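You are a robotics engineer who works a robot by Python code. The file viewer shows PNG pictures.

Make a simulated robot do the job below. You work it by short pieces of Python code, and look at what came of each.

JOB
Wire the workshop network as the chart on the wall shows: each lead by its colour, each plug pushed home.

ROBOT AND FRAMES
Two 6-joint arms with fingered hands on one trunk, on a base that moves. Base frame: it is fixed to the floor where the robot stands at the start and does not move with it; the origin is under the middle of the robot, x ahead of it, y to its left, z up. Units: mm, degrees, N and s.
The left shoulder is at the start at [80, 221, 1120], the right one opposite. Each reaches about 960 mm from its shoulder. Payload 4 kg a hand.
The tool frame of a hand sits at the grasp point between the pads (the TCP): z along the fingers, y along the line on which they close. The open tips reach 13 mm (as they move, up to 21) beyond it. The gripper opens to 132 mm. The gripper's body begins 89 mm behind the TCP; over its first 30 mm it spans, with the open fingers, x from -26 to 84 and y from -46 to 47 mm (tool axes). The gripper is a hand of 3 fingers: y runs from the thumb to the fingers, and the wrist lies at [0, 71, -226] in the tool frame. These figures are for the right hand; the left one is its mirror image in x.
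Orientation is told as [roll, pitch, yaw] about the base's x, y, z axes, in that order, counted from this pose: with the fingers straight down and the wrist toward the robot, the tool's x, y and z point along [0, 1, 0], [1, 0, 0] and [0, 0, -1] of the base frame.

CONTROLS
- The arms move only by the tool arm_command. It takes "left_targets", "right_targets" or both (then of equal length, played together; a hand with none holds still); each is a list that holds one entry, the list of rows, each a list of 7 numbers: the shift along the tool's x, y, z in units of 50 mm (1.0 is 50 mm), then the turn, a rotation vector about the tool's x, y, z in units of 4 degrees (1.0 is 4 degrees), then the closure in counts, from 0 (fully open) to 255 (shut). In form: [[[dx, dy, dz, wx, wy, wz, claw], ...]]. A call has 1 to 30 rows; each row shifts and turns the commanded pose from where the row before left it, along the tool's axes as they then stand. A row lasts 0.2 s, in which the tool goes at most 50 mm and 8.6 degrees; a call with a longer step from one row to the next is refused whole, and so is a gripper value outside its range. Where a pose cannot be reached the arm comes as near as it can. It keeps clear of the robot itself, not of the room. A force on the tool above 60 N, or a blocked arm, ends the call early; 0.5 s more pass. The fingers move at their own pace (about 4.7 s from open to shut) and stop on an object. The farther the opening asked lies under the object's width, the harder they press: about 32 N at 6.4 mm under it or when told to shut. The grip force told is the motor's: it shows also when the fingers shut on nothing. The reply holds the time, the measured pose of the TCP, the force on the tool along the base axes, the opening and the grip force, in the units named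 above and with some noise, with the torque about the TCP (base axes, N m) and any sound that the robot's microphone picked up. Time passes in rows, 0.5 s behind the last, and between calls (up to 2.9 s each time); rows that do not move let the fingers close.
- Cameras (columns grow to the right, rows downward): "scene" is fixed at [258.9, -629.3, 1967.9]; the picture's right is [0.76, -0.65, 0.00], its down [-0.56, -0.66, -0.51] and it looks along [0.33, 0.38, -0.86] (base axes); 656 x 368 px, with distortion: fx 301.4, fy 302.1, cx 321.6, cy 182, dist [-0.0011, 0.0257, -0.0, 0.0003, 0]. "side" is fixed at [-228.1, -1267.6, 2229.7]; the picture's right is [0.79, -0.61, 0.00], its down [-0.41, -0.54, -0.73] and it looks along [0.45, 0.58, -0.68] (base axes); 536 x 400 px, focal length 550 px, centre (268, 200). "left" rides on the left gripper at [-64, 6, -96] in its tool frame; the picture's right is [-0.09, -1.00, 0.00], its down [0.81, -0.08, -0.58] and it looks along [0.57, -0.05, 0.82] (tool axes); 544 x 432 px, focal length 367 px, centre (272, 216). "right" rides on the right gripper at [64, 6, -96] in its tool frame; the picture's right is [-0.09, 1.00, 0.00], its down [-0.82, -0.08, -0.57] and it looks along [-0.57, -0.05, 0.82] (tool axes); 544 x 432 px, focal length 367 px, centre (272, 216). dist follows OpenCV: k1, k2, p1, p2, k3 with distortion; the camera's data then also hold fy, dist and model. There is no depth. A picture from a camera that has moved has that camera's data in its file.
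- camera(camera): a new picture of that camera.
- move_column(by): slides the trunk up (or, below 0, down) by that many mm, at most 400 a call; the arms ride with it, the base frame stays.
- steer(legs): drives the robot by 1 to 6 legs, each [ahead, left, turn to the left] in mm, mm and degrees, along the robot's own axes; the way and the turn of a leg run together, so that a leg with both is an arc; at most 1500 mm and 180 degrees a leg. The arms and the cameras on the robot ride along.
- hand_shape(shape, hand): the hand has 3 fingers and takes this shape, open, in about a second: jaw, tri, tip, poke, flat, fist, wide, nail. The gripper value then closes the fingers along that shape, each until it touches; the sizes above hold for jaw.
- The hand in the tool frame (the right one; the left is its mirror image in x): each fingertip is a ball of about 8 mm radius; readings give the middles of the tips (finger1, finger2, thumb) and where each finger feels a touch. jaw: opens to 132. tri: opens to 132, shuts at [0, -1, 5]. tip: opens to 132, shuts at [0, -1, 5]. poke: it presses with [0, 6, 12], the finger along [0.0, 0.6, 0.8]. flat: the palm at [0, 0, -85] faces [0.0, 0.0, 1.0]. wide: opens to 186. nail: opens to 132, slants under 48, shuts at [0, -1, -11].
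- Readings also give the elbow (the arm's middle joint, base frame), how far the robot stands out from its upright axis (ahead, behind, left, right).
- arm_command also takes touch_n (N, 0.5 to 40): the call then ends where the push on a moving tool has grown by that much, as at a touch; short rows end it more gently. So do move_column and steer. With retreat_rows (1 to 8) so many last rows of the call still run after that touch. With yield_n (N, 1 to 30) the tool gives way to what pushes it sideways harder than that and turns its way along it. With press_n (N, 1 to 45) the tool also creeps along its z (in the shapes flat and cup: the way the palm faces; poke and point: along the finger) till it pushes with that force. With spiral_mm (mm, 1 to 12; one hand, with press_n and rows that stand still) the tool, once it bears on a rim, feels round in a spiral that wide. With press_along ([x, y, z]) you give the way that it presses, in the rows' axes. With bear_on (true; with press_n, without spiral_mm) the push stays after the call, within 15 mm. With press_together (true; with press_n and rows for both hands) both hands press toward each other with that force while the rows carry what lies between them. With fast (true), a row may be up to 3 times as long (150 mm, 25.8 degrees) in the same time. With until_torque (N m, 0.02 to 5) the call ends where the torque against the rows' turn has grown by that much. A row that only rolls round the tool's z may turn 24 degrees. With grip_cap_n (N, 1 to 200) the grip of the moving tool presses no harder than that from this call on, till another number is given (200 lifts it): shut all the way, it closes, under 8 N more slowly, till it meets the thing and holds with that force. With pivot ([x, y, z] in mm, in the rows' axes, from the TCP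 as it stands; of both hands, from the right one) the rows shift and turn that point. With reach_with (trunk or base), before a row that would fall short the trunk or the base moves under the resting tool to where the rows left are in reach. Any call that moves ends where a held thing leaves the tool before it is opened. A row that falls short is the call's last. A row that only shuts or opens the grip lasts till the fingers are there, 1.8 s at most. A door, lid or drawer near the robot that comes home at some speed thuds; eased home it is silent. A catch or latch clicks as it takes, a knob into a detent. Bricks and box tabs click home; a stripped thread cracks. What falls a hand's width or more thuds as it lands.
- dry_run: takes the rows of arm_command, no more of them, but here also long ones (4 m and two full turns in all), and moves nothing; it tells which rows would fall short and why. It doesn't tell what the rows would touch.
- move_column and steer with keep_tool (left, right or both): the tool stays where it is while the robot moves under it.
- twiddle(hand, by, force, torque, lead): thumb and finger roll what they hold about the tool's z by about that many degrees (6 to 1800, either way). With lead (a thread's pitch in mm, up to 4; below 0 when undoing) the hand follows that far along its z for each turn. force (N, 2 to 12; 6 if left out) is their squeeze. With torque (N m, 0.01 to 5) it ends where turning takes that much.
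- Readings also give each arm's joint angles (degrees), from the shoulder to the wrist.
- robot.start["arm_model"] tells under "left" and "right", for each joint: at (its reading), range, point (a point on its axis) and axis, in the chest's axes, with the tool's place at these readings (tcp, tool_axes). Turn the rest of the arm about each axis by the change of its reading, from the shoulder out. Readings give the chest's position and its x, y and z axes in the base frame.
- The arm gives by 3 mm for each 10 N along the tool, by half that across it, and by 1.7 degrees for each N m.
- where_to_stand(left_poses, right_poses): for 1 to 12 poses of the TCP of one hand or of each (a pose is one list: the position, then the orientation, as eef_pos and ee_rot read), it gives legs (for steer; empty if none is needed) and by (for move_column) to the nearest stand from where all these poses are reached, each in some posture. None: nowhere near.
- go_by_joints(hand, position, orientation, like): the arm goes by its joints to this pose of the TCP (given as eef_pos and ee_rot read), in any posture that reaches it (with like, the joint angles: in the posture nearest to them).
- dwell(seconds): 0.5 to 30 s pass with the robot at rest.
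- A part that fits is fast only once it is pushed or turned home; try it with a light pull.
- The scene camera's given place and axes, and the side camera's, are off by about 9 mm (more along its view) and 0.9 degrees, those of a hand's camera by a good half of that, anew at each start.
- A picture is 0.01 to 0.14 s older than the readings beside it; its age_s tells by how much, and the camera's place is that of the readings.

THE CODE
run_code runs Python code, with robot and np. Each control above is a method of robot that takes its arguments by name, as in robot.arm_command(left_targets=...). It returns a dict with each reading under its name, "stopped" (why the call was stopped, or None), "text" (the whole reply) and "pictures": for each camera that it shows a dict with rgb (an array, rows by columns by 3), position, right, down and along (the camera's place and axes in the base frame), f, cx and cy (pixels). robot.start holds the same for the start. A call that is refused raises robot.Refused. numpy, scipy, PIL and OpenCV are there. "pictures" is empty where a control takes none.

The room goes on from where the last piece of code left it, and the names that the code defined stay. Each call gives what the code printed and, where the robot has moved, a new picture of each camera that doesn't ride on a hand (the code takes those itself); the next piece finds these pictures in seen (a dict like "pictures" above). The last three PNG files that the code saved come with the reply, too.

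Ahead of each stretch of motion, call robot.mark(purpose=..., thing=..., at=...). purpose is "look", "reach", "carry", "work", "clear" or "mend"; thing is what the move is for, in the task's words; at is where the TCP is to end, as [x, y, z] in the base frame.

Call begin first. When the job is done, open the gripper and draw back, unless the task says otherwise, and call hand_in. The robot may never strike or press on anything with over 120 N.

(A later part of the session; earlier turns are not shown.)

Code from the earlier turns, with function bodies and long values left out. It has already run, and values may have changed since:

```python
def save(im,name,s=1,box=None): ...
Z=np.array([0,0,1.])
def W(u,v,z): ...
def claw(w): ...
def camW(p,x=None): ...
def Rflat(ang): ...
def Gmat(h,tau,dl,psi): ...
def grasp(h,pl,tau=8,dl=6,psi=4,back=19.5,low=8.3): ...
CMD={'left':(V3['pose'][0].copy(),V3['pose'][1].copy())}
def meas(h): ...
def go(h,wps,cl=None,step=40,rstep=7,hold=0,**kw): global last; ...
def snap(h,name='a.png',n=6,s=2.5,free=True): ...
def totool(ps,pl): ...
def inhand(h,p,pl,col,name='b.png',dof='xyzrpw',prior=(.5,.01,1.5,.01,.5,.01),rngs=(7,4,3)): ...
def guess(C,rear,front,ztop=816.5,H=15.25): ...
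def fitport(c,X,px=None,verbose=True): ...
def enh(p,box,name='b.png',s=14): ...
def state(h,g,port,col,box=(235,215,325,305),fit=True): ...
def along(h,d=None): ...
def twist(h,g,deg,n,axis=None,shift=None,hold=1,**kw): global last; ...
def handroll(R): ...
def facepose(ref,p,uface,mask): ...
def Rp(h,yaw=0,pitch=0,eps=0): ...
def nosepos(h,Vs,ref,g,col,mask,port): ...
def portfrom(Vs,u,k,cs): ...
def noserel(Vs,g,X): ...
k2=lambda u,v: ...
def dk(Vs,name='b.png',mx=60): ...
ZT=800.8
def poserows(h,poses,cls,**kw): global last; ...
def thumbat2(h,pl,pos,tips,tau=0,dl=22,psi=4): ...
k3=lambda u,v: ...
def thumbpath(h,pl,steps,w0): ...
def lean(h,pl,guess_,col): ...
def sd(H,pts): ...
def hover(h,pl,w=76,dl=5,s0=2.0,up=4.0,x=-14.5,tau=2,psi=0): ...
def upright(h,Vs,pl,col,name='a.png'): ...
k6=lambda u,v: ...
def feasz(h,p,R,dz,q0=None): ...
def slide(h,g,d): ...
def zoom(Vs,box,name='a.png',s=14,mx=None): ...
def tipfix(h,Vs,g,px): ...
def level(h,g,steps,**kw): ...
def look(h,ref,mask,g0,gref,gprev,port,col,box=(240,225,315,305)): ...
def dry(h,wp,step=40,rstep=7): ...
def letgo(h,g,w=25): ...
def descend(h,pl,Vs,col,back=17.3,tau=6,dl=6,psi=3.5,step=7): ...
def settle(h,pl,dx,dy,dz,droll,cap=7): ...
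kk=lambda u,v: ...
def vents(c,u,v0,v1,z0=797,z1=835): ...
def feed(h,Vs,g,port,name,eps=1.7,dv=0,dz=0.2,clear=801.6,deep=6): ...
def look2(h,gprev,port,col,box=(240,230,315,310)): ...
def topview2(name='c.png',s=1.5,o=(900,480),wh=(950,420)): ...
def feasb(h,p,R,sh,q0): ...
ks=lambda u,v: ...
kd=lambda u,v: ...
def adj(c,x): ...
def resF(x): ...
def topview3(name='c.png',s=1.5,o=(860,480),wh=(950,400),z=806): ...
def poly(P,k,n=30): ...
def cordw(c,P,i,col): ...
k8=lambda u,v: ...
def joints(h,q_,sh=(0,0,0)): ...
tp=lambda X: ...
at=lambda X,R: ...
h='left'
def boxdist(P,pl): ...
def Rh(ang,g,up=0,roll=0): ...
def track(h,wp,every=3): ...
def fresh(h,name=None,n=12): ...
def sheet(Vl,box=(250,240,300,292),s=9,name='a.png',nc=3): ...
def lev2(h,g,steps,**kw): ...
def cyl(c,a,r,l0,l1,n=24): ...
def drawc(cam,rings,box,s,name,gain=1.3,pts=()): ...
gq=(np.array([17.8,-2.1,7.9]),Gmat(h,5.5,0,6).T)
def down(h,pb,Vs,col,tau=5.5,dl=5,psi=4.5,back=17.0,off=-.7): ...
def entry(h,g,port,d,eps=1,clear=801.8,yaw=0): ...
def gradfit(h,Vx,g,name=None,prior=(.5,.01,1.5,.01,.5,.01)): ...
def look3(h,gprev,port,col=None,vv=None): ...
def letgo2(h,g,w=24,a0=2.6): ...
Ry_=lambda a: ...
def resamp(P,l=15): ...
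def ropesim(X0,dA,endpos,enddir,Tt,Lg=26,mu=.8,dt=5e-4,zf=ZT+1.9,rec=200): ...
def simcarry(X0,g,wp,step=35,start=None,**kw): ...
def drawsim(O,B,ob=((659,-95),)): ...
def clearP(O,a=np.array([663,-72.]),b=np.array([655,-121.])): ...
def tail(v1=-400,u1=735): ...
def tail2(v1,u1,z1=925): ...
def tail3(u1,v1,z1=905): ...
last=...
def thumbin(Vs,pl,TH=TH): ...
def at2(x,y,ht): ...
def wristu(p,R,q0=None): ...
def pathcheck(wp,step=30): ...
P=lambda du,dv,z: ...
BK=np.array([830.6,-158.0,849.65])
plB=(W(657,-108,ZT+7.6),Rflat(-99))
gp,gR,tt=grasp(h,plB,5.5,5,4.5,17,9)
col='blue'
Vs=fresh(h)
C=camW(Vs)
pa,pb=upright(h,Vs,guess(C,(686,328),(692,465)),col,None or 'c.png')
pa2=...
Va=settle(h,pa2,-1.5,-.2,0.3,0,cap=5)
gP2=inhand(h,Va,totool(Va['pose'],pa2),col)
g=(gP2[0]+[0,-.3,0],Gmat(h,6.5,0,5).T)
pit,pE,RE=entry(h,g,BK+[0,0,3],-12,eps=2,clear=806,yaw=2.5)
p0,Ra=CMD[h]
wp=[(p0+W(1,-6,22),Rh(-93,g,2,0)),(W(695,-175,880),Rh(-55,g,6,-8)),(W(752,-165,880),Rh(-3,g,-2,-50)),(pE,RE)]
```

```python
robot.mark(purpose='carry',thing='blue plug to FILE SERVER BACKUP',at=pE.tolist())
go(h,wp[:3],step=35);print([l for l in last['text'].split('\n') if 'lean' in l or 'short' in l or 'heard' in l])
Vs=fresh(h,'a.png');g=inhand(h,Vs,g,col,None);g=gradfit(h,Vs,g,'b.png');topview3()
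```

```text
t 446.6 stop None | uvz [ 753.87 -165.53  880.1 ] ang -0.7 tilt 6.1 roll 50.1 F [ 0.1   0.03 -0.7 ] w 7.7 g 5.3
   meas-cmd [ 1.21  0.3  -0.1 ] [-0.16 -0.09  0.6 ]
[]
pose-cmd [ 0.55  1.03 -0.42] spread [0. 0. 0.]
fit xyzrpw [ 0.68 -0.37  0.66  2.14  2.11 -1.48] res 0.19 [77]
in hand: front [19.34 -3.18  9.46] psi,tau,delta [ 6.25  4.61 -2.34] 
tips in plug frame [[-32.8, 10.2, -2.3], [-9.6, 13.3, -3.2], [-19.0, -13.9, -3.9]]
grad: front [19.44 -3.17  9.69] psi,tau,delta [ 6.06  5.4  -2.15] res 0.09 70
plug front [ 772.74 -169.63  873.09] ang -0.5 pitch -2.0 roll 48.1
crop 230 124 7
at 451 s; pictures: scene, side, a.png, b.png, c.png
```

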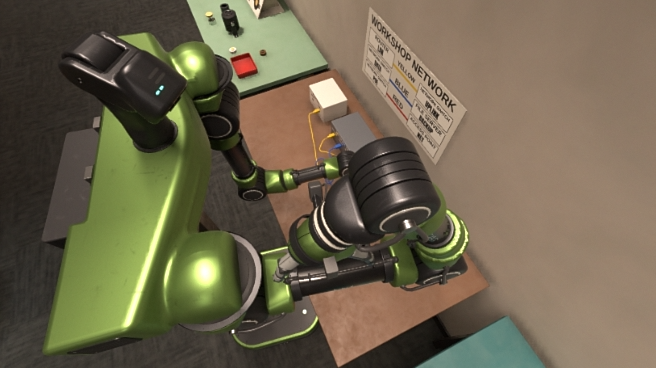

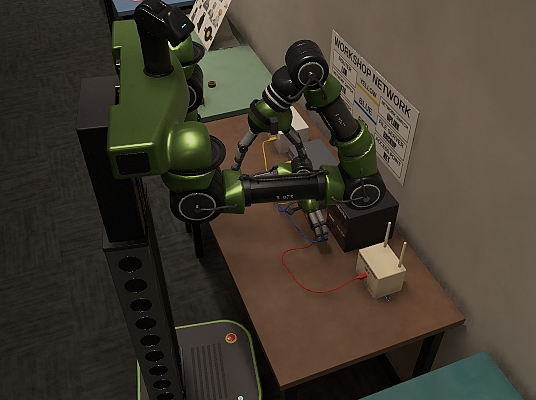

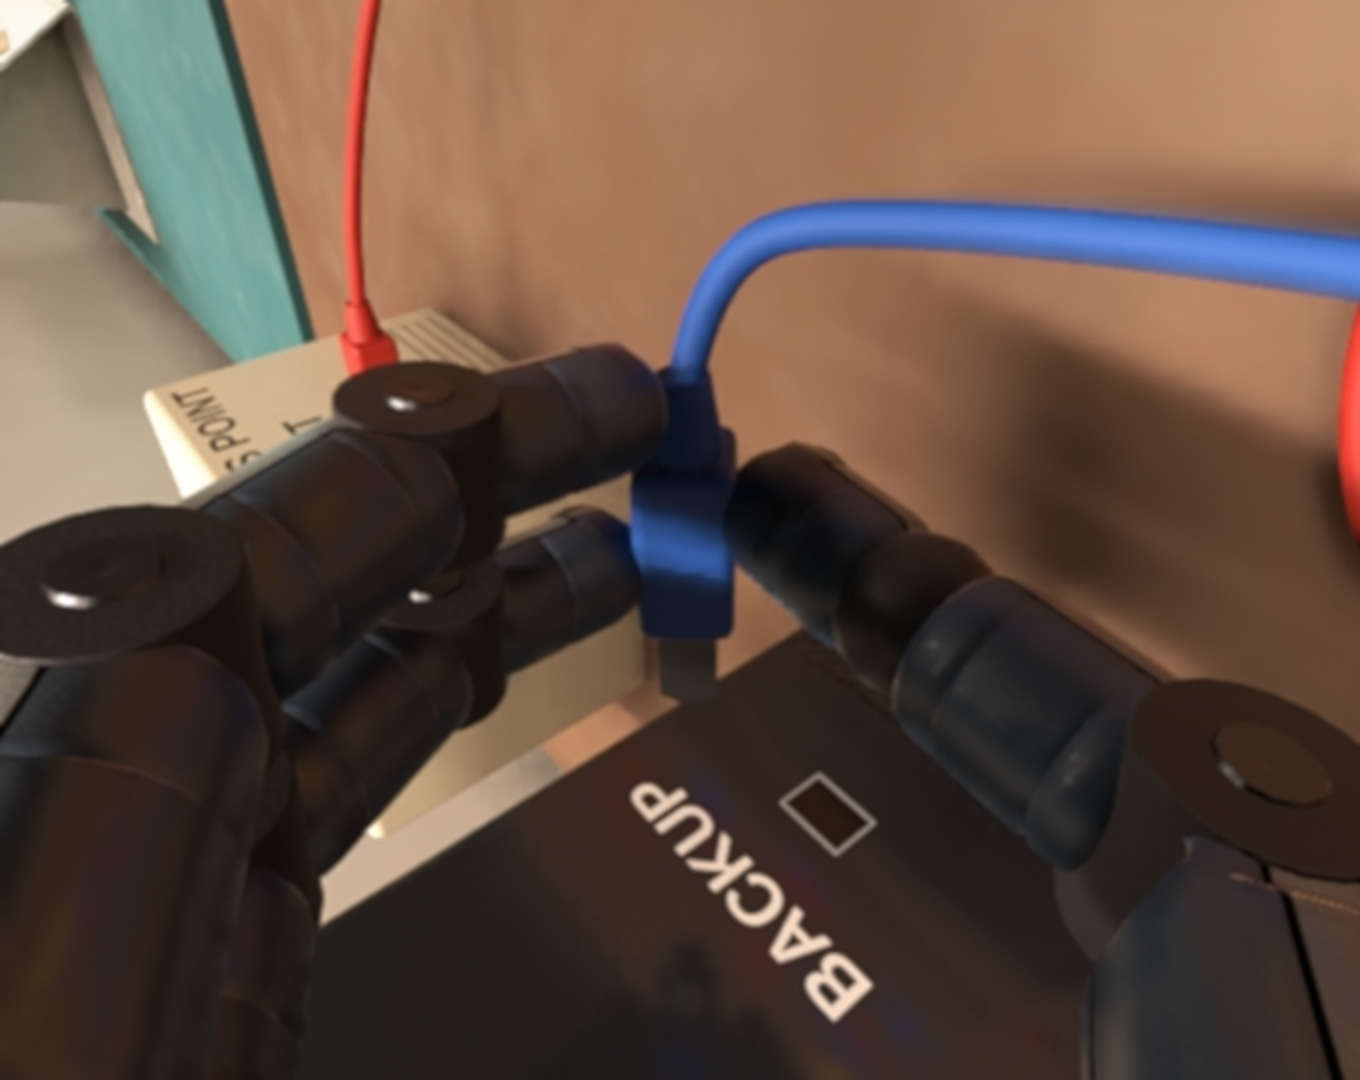

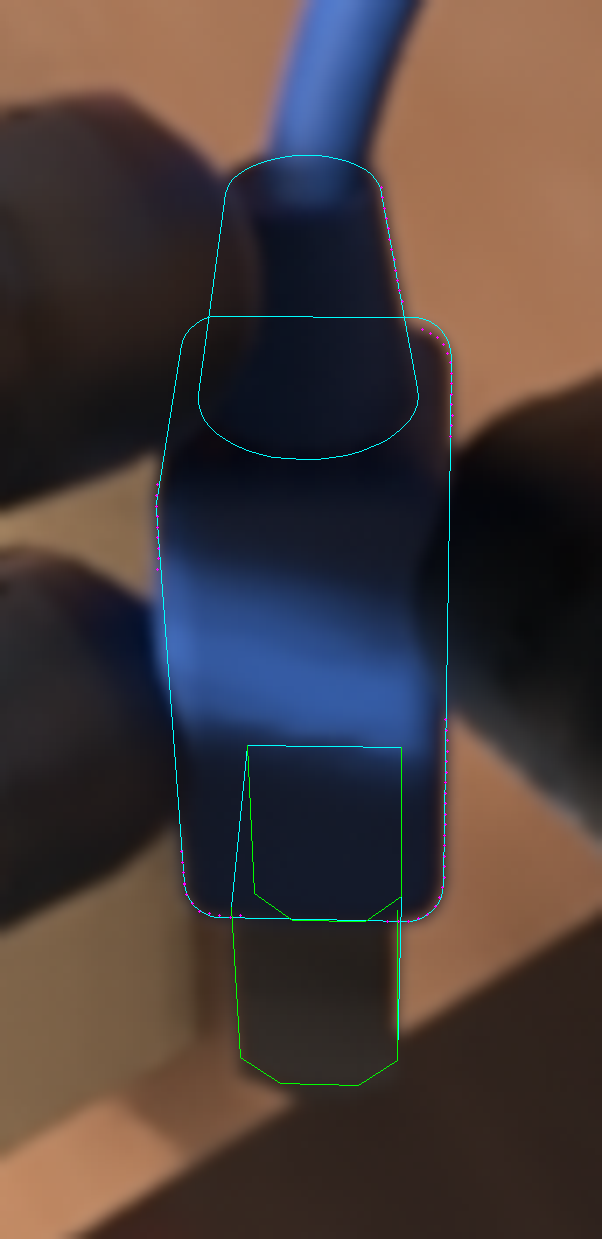

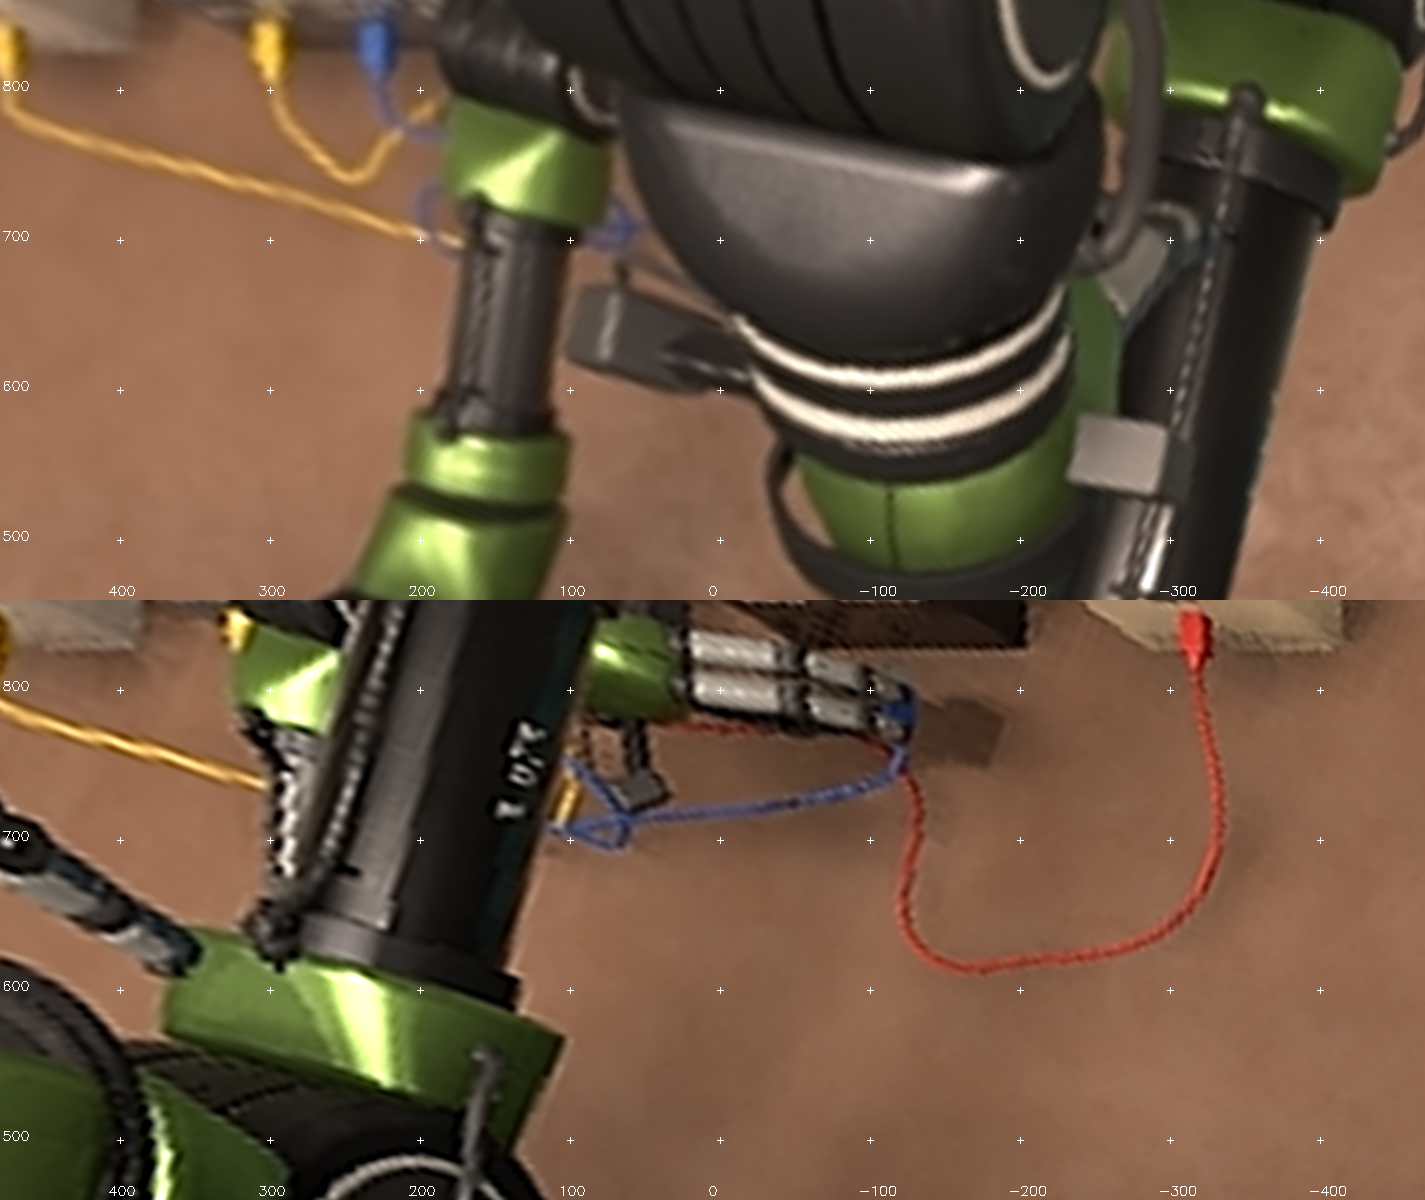

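```python
C=camW(Vs);X=fitport(C,BK,px=(827,814));BK=np.array([830.6,X[1],849.65])
pit,pE,RE=entry(h,g,BK+[0,0,2.5],-9,eps=1.5,clear=804.5,yaw=2.5);print(pit,wristu(pE,RE))
if dry(h,[(pE,RE)],25):
    go(h,[(pE,RE)],step=25,rstep=6);print([l for l in last['text'].split('\n') if 'lean' in l or 'short' in l or 'heard' in l]);Vs,g1=look3(h,g,BK);save((Vs['rgb']/255.)**.7*255,'b.png',2.5)
```

```text
port [ 830.6  -158.61  848.91] size [np.float64(12.49), np.float64(8.4)]
12.5 (array([ 12.,   2.,   0.,  76.,  51., -82., -91.]), np.float64(0.0), array([766.,  73., 930.]), array([ 0.18, -0.63,  0.76]), np.float64(802.4))
7 every row is in reach
t 452.6 stop None | uvz [ 789.19 -152.32  860.3 ] ang 8.1 tilt -5.8 roll 84.2 F [ 0.15  0.56 -0.6 ] w 7.5 g 4.9
   meas-cmd [ 0.78  0.77 -0.27] [ 0.13 -0.43  0.51]
[]
pose-cmd [ 1.26  1.73 -0.64] spread [0. 0. 0.]
grad: front [19.67 -3.24 10.25] psi,tau,delta [ 6.08  6.7  -2.55] res 0.17 73
plug front [ 810.7  -157.68  854.34] ang 1.9 pitch -12.2 roll 88.1
crop 230 125 7
plug front [ 810.7  -157.68  854.34] ang 1.9 pitch -12.2 roll 88.1
nose-port [-7.2   1.36  1.94]
[801.9 807.7 812.9 817.6] handroll 90.0 knuckle 804.0 [[-33.3, 10.2, -1.9], [-10.1, 13.2, -3.7], [-19.6, -13.9, -3.8]]
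at 453 s; pictures: scene, side, a.png, c.png, b.png
```

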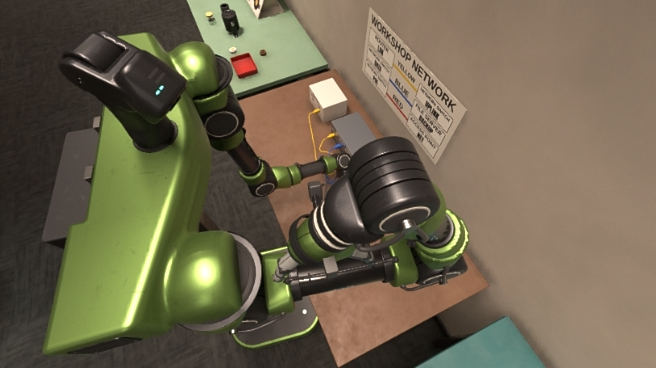

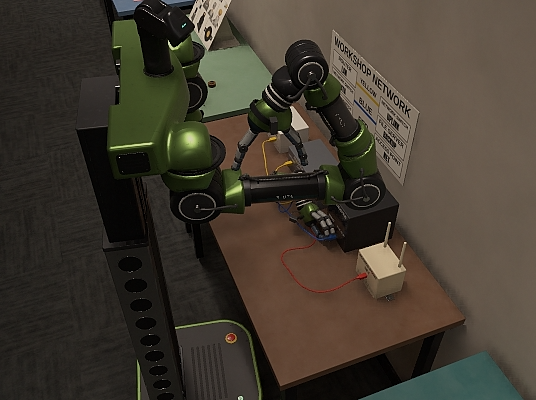

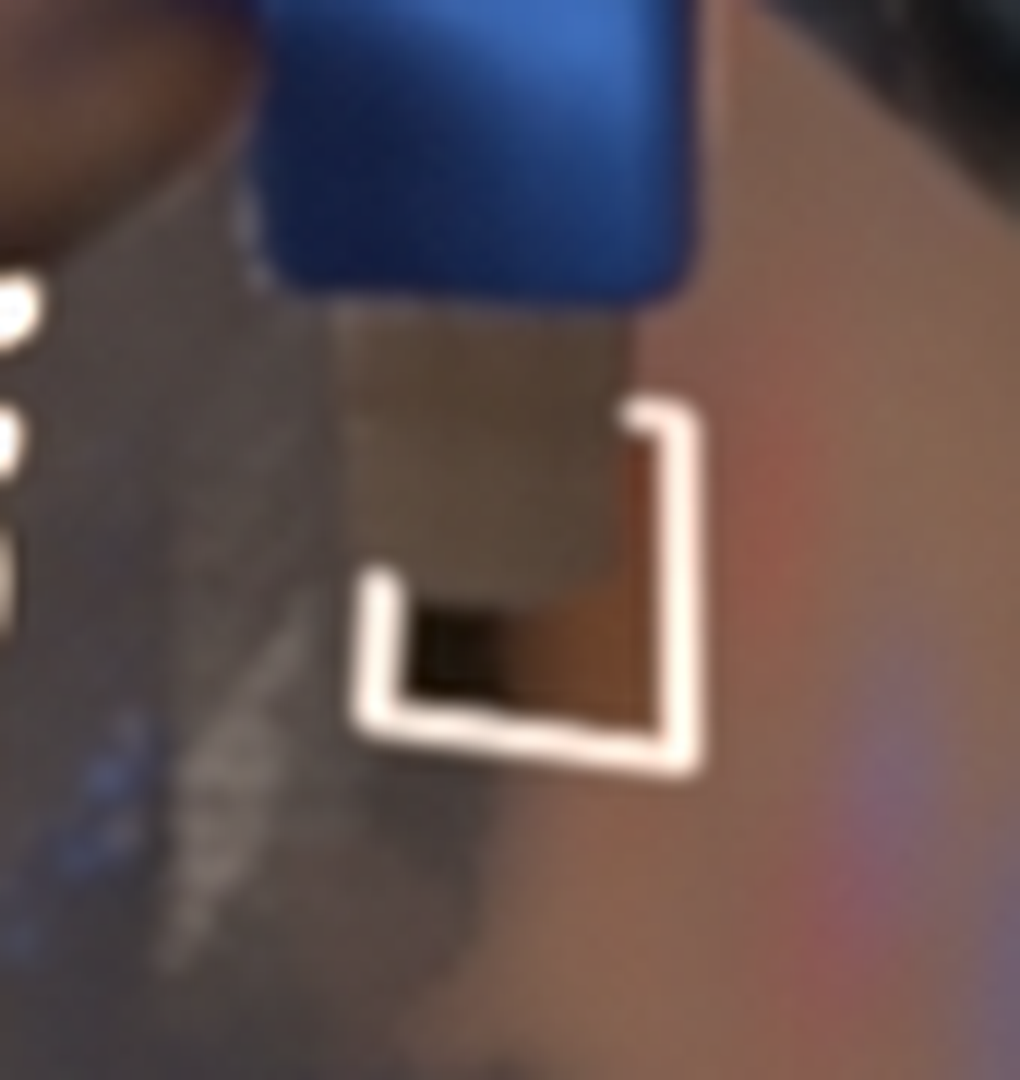

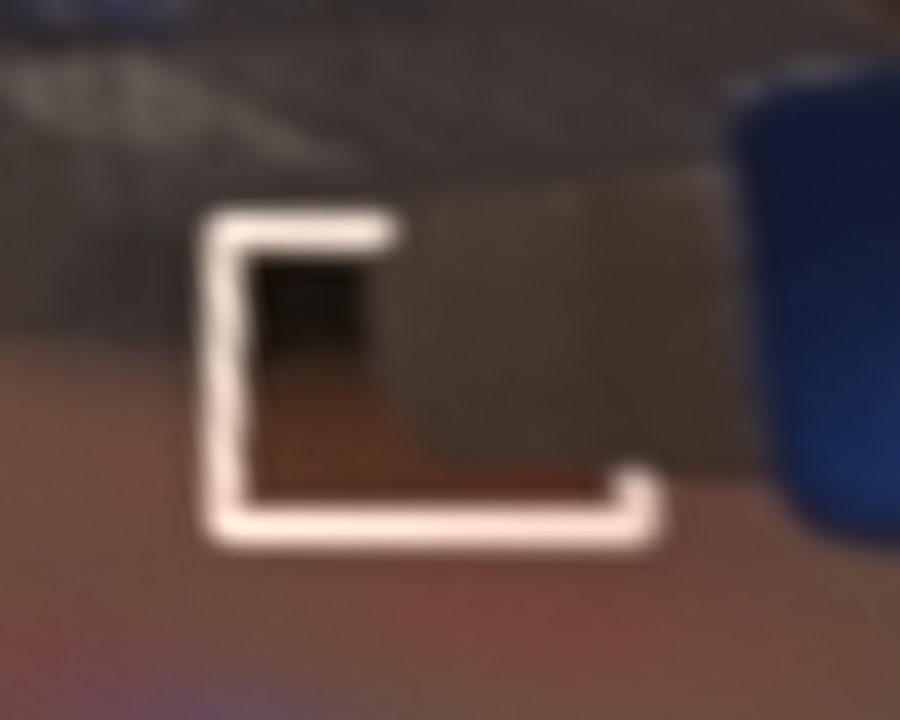

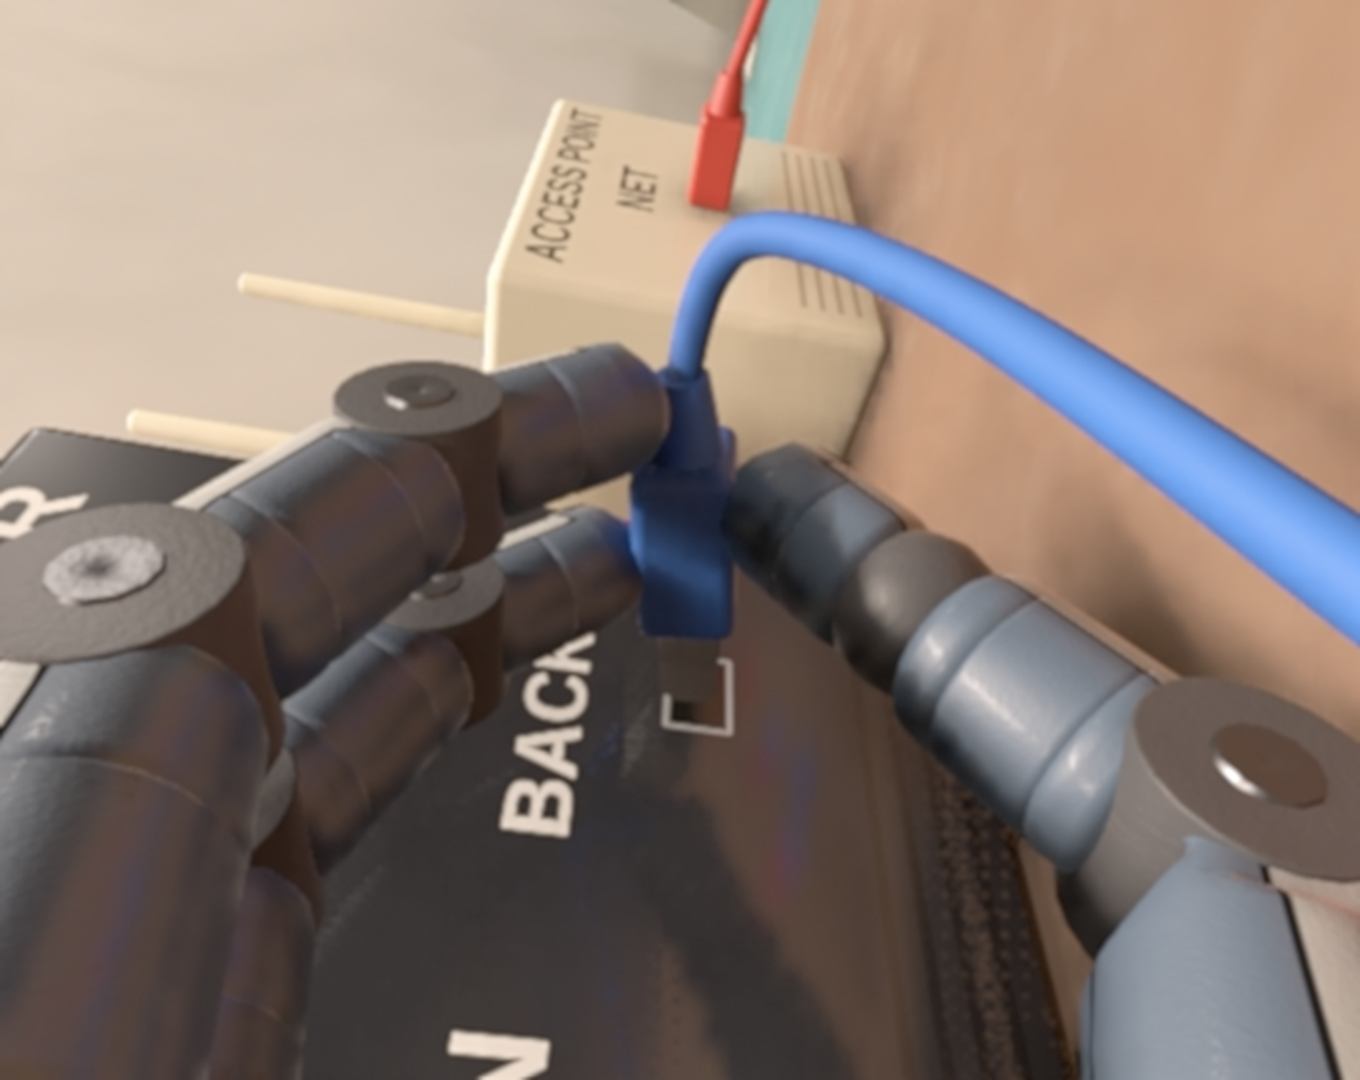

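```python
robot.mark(purpose='work',thing='blue plug into FILE SERVER BACKUP',at=(CMD[h][0]+W(21,0,-8)).tolist())
lev2(h,g1,[(1.6,-.4,-.7,-1.3,-.3),(3.5,-.8,-1.9,-2.3,-1.0),(5,-1.0,-2.8,-2.7,-1.6)],grip_cap_n=5)
Vs,g2=look3(h,g1,BK);print(wristu(*Vs['pose'],last[h+'_joint angles']))
```

```text
t 454.0 stop None | uvz [ 795.06 -152.08  859.  ] ang 8.1 tilt -8.9 roll 81.0 F [-0.36  0.52 -0.6 ] w 7.5 g 5.3
   meas-cmd [ 1.68  1.6  -0.92]
[[-11.9, 10.7, 5.2], [11.5, 11.2, 6.2], [-0.7, -14.7, 3.5]] [[-11.2, 4.2, 7.9], [10.4, 4.4, 4.7], [1.0, -6.8, 4.5]] [ 0.03 -0.03 -0.02]
['stops so far: 1']
pose-cmd [ 2.55  2.19 -2.2 ] spread [0. 0. 0.]
grad: front [19.75 -3.28 10.37] psi,tau,delta [ 6.1   6.74 -2.63] res 0.15 61
plug front [ 817.14 -158.46  850.34] ang 1.6 pitch -15.2 roll 89.6
crop 230 125 7
plug front [ 817.14 -158.46  850.34] ang 1.6 pitch -15.2 roll 89.6
nose-port [-0.92  0.5  -2.72]
[801.8 804.4 812.2] handroll 91.2 knuckle 800.3 [[-33.4, 10.2, -2.1], [-10.2, 13.3, -3.8], [-19.7, -13.9, -3.9]]
(array([ 12.,   3.,   0.,  73.,  53., -82., -90.]), np.float64(0.0), array([774.,  76., 922.]), array([ 0.21, -0.6 ,  0.77]), np.float64(811.0))
at 454 s; pictures: scene, side, b.png, a.png, c.png
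```

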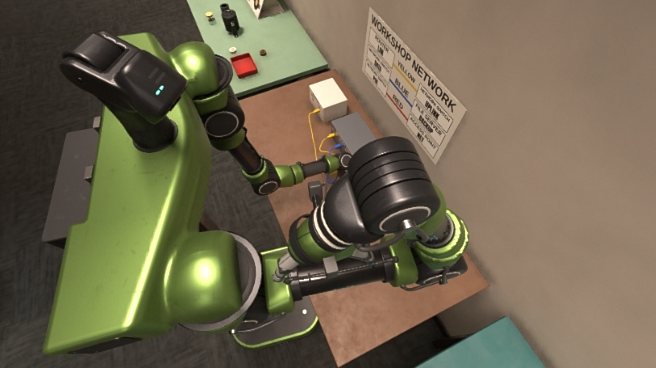

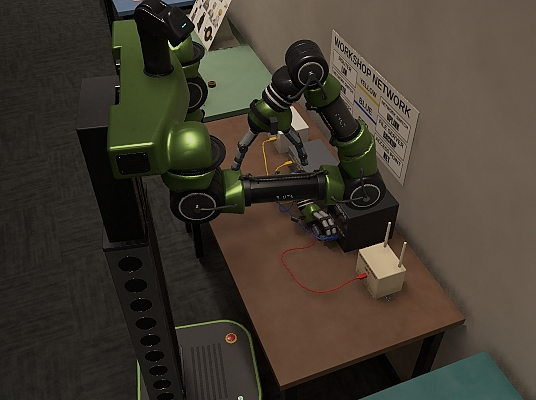

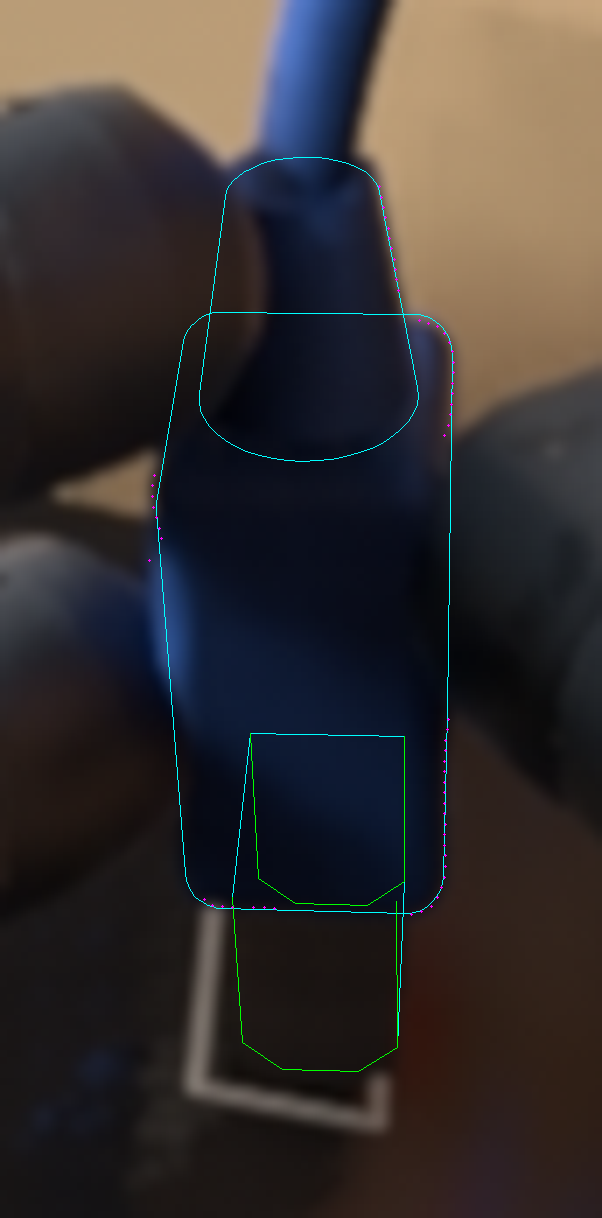

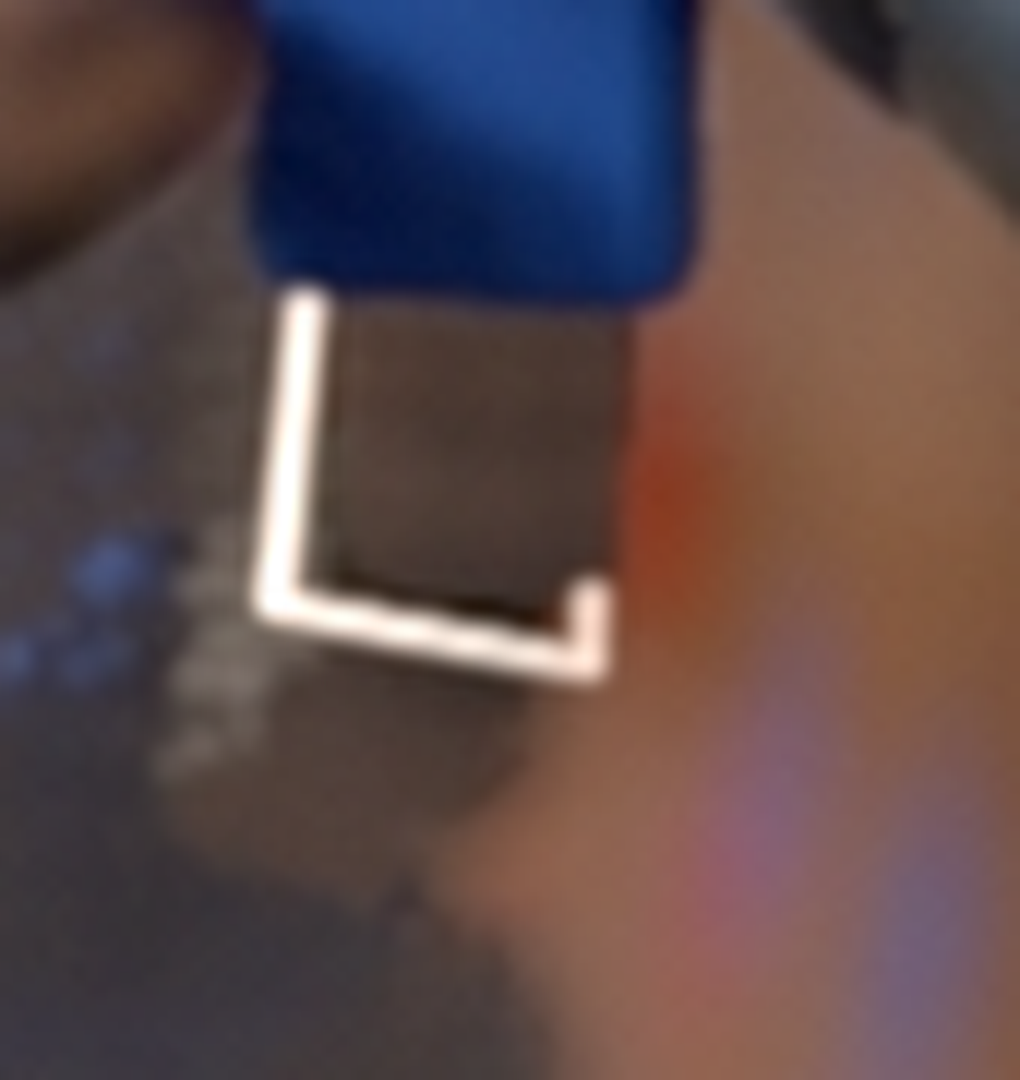

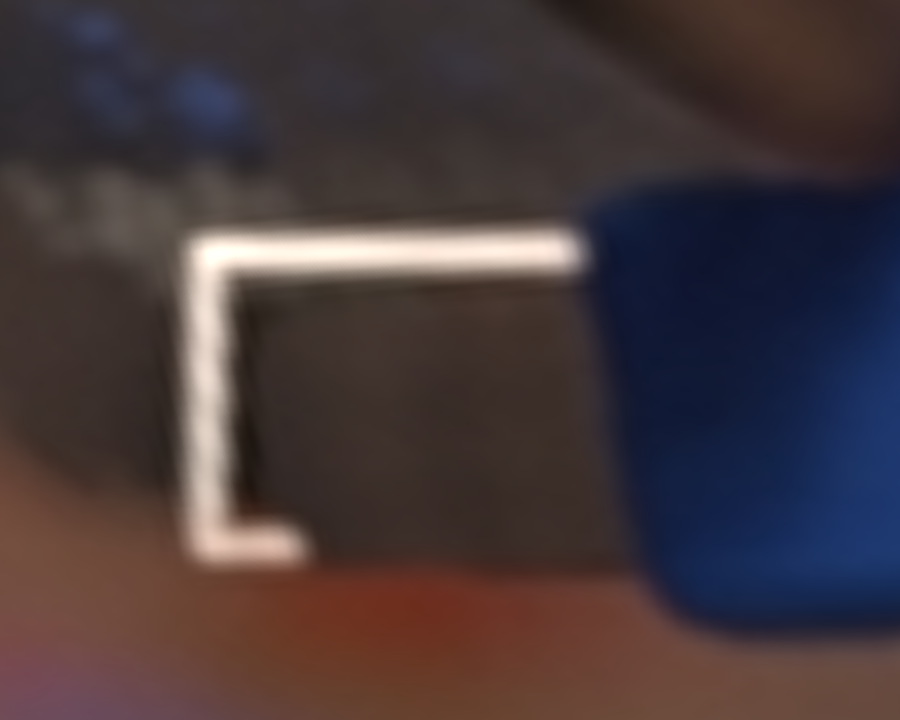

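```python
lev2(h,g2,[(0,0,.85,0,-.1)]+[(1.1*i,0,.85,0,-.1) for i in range(1,7)],touch_n=5)
Vs,g3=look3(h,g2,BK)
```

```text
t 455.6 stop None | uvz [ 798.12 -152.97  860.6 ] ang 8.1 tilt -9.0 roll 80.9 F [-4.89  1.09  0.2 ] w 7.5 g 4.6
   meas-cmd [-2.05  0.49  0.  ]
[[-11.9, 10.7, 5.2], [11.5, 11.2, 6.2], [-0.7, -14.7, 3.5]] [[-10.3, 4.5, 8.3], [11.6, 6.0, 5.1], [0.7, -6.6, 3.7]] [ 0.03  0.02 -0.02]
['stops so far: 1']
pose-cmd [-1.39  0.85 -1.11] spread [0. 0. 0.]
grad: front [19.18 -3.61 10.36] psi,tau,delta [ 6.81  7.04 -2.65] res 0.18 56
plug front [ 819.13 -159.97  851.98] ang 1.0 pitch -16.0 roll 89.6
crop 230 123 7
plug front [ 819.13 -159.97  851.98] ang 1.0 pitch -16.0 roll 89.6
nose-port [ 1.03 -1.14 -1.25]
[800.7 806.9 811.1] handroll 91.2 knuckle 802.3 [[-33.0, 10.2, -2.0], [-9.9, 13.5, -3.9], [-19.0, -13.7, -3.9]]
at 456 s; pictures: scene, side, b.png, a.png, c.png
```

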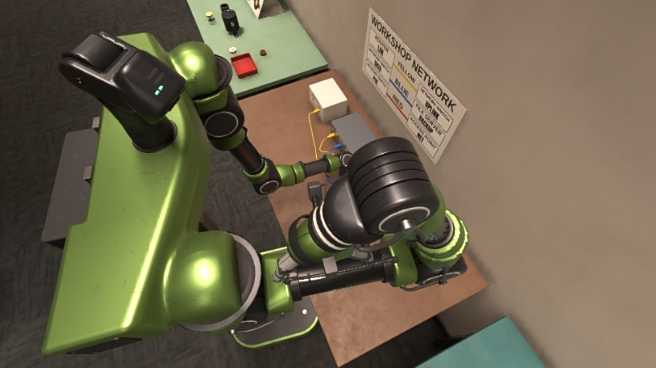

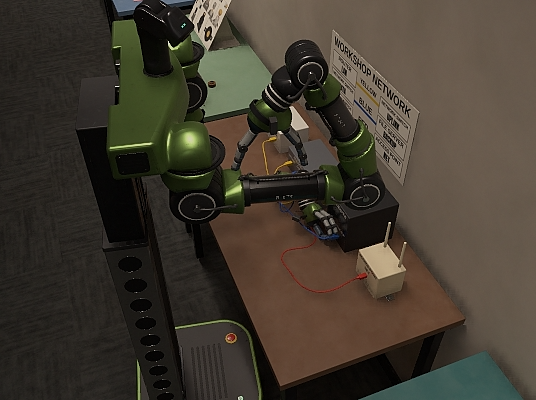

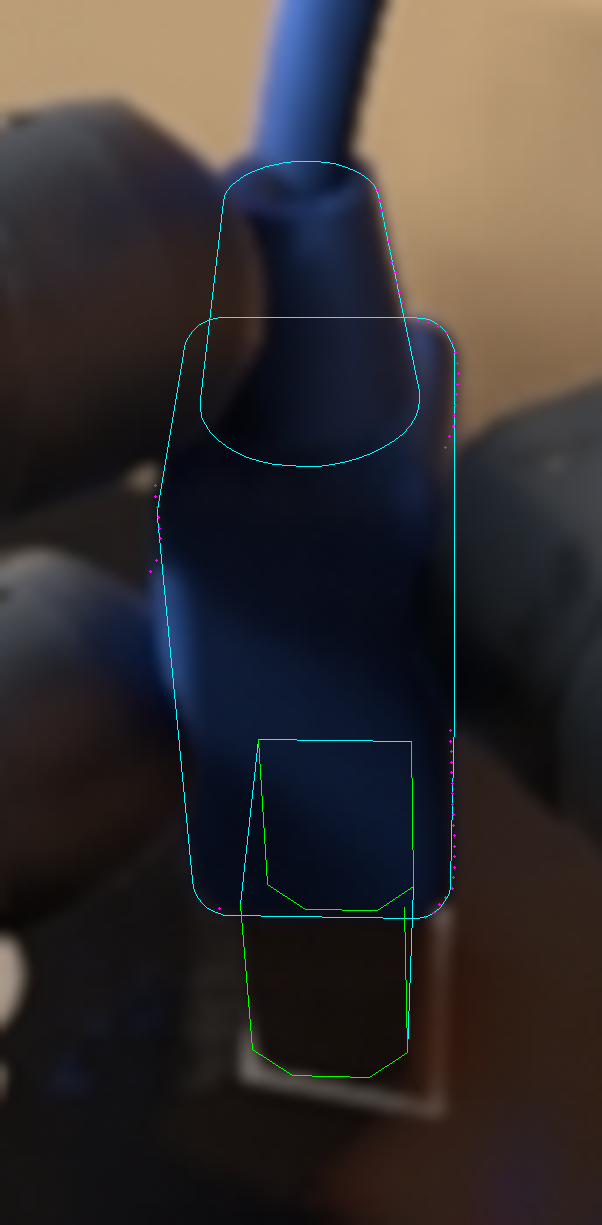

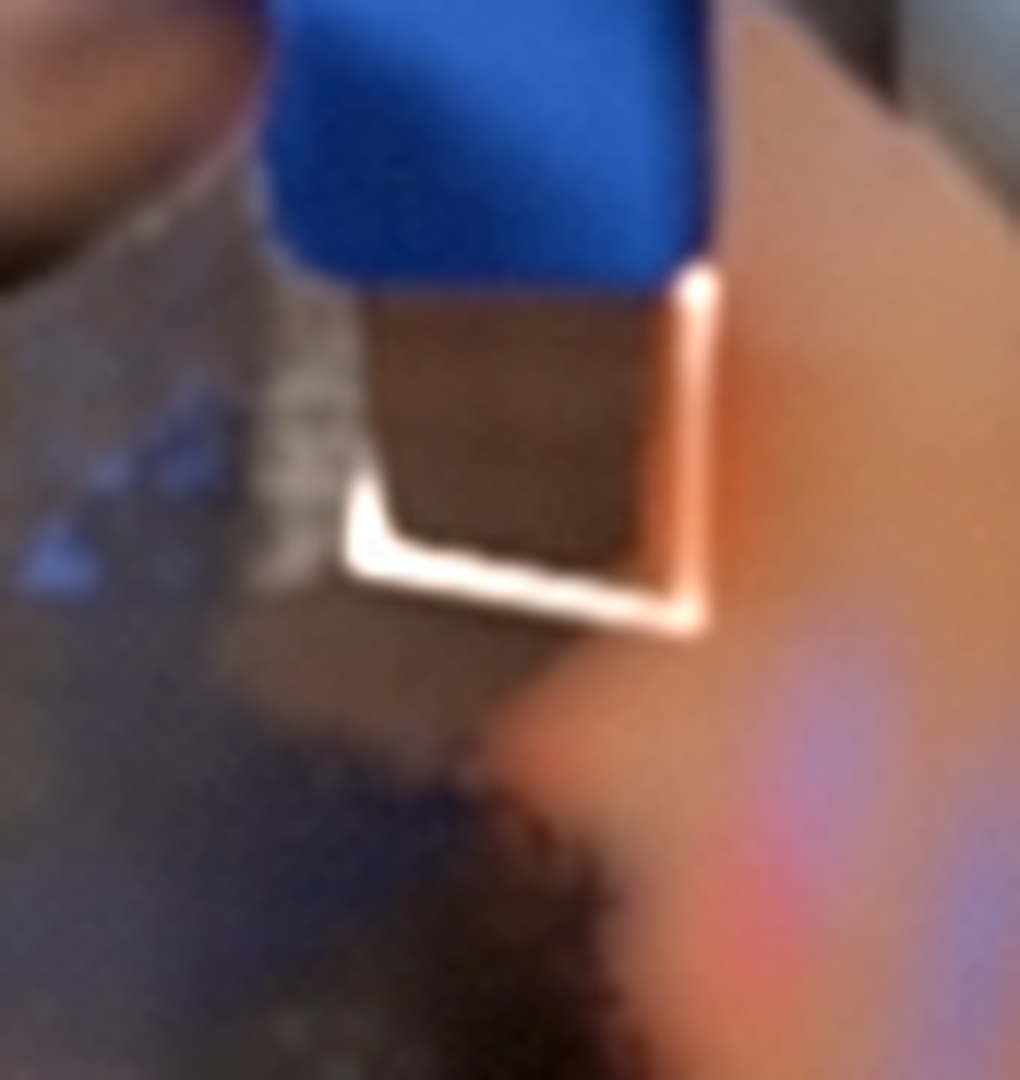

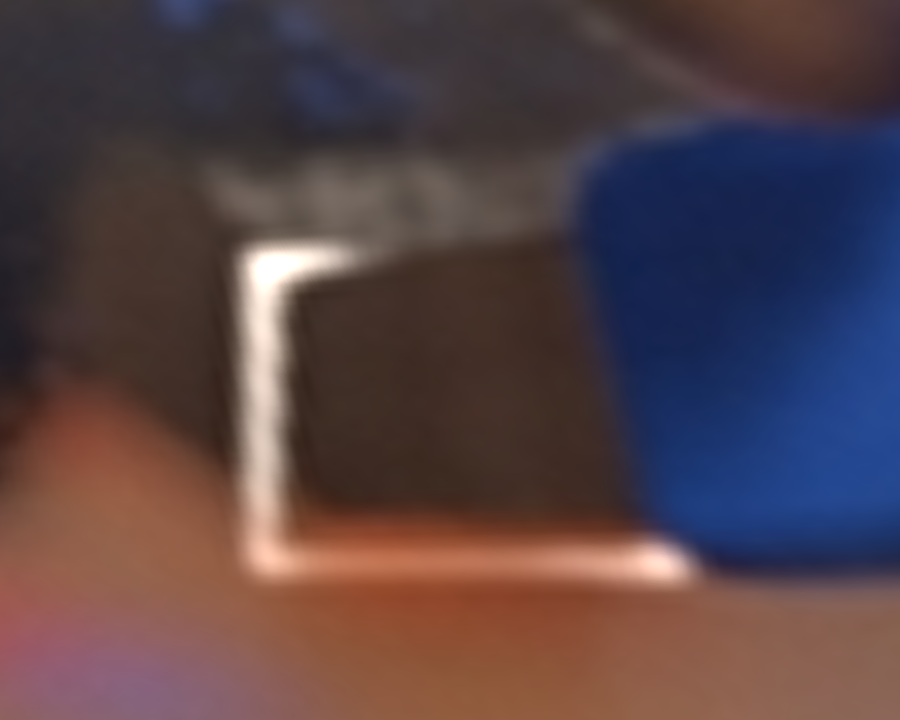

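```python
lev2(h,g3,[(-.8,.15,-.3,1,0),(-.8,.3,-.5,2,0),(-.2,.3,-.5,3,0),(.6,.3,-.5,3.5,.1),(1.2,.3,-.5,3.8,.3)],touch_n=4)
Vs,g4=look3(h,g3,BK)
```

```text
t 457.1 stop None | uvz [ 800.36 -152.43  856.2 ] ang 8.0 tilt -5.3 roll 84.4 F [-5.83  0.71  1.6 ] w 7.6 g 5.2
   meas-cmd [-0.77  0.69 -1.39]
[[-11.9, 10.7, 5.2], [11.5, 11.2, 6.2], [-0.7, -14.7, 3.5]] [[-8.5, 6.5, 6.0], [11.8, 4.9, 4.9], [1.1, -6.7, 3.9]] [ 0.01 -0.02 -0.01]
['stops so far: 1']
pose-cmd [-0.41  1.01 -1.99] spread [0. 0. 0.]
grad: front [17.3  -3.17 10.03] psi,tau,delta [ 6.42  6.8  -2.09] res 0.11 48
plug front [ 819.3  -159.44  850.59] ang 1.2 pitch -11.7 roll 90.4
crop 230 118 7
plug front [ 819.3  -159.44  850.59] ang 1.2 pitch -11.7 roll 90.4
nose-port [ 1.42 -0.57 -1.7 ]
[800.9 806.4 808.3 811.2] handroll 91.9 knuckle 798.0 [[-31.0, 10.3, -1.8], [-7.8, 13.4, -3.6], [-17.2, -13.8, -3.9]]
at 457 s; pictures: scene, side, b.png, a.png, c.png
```

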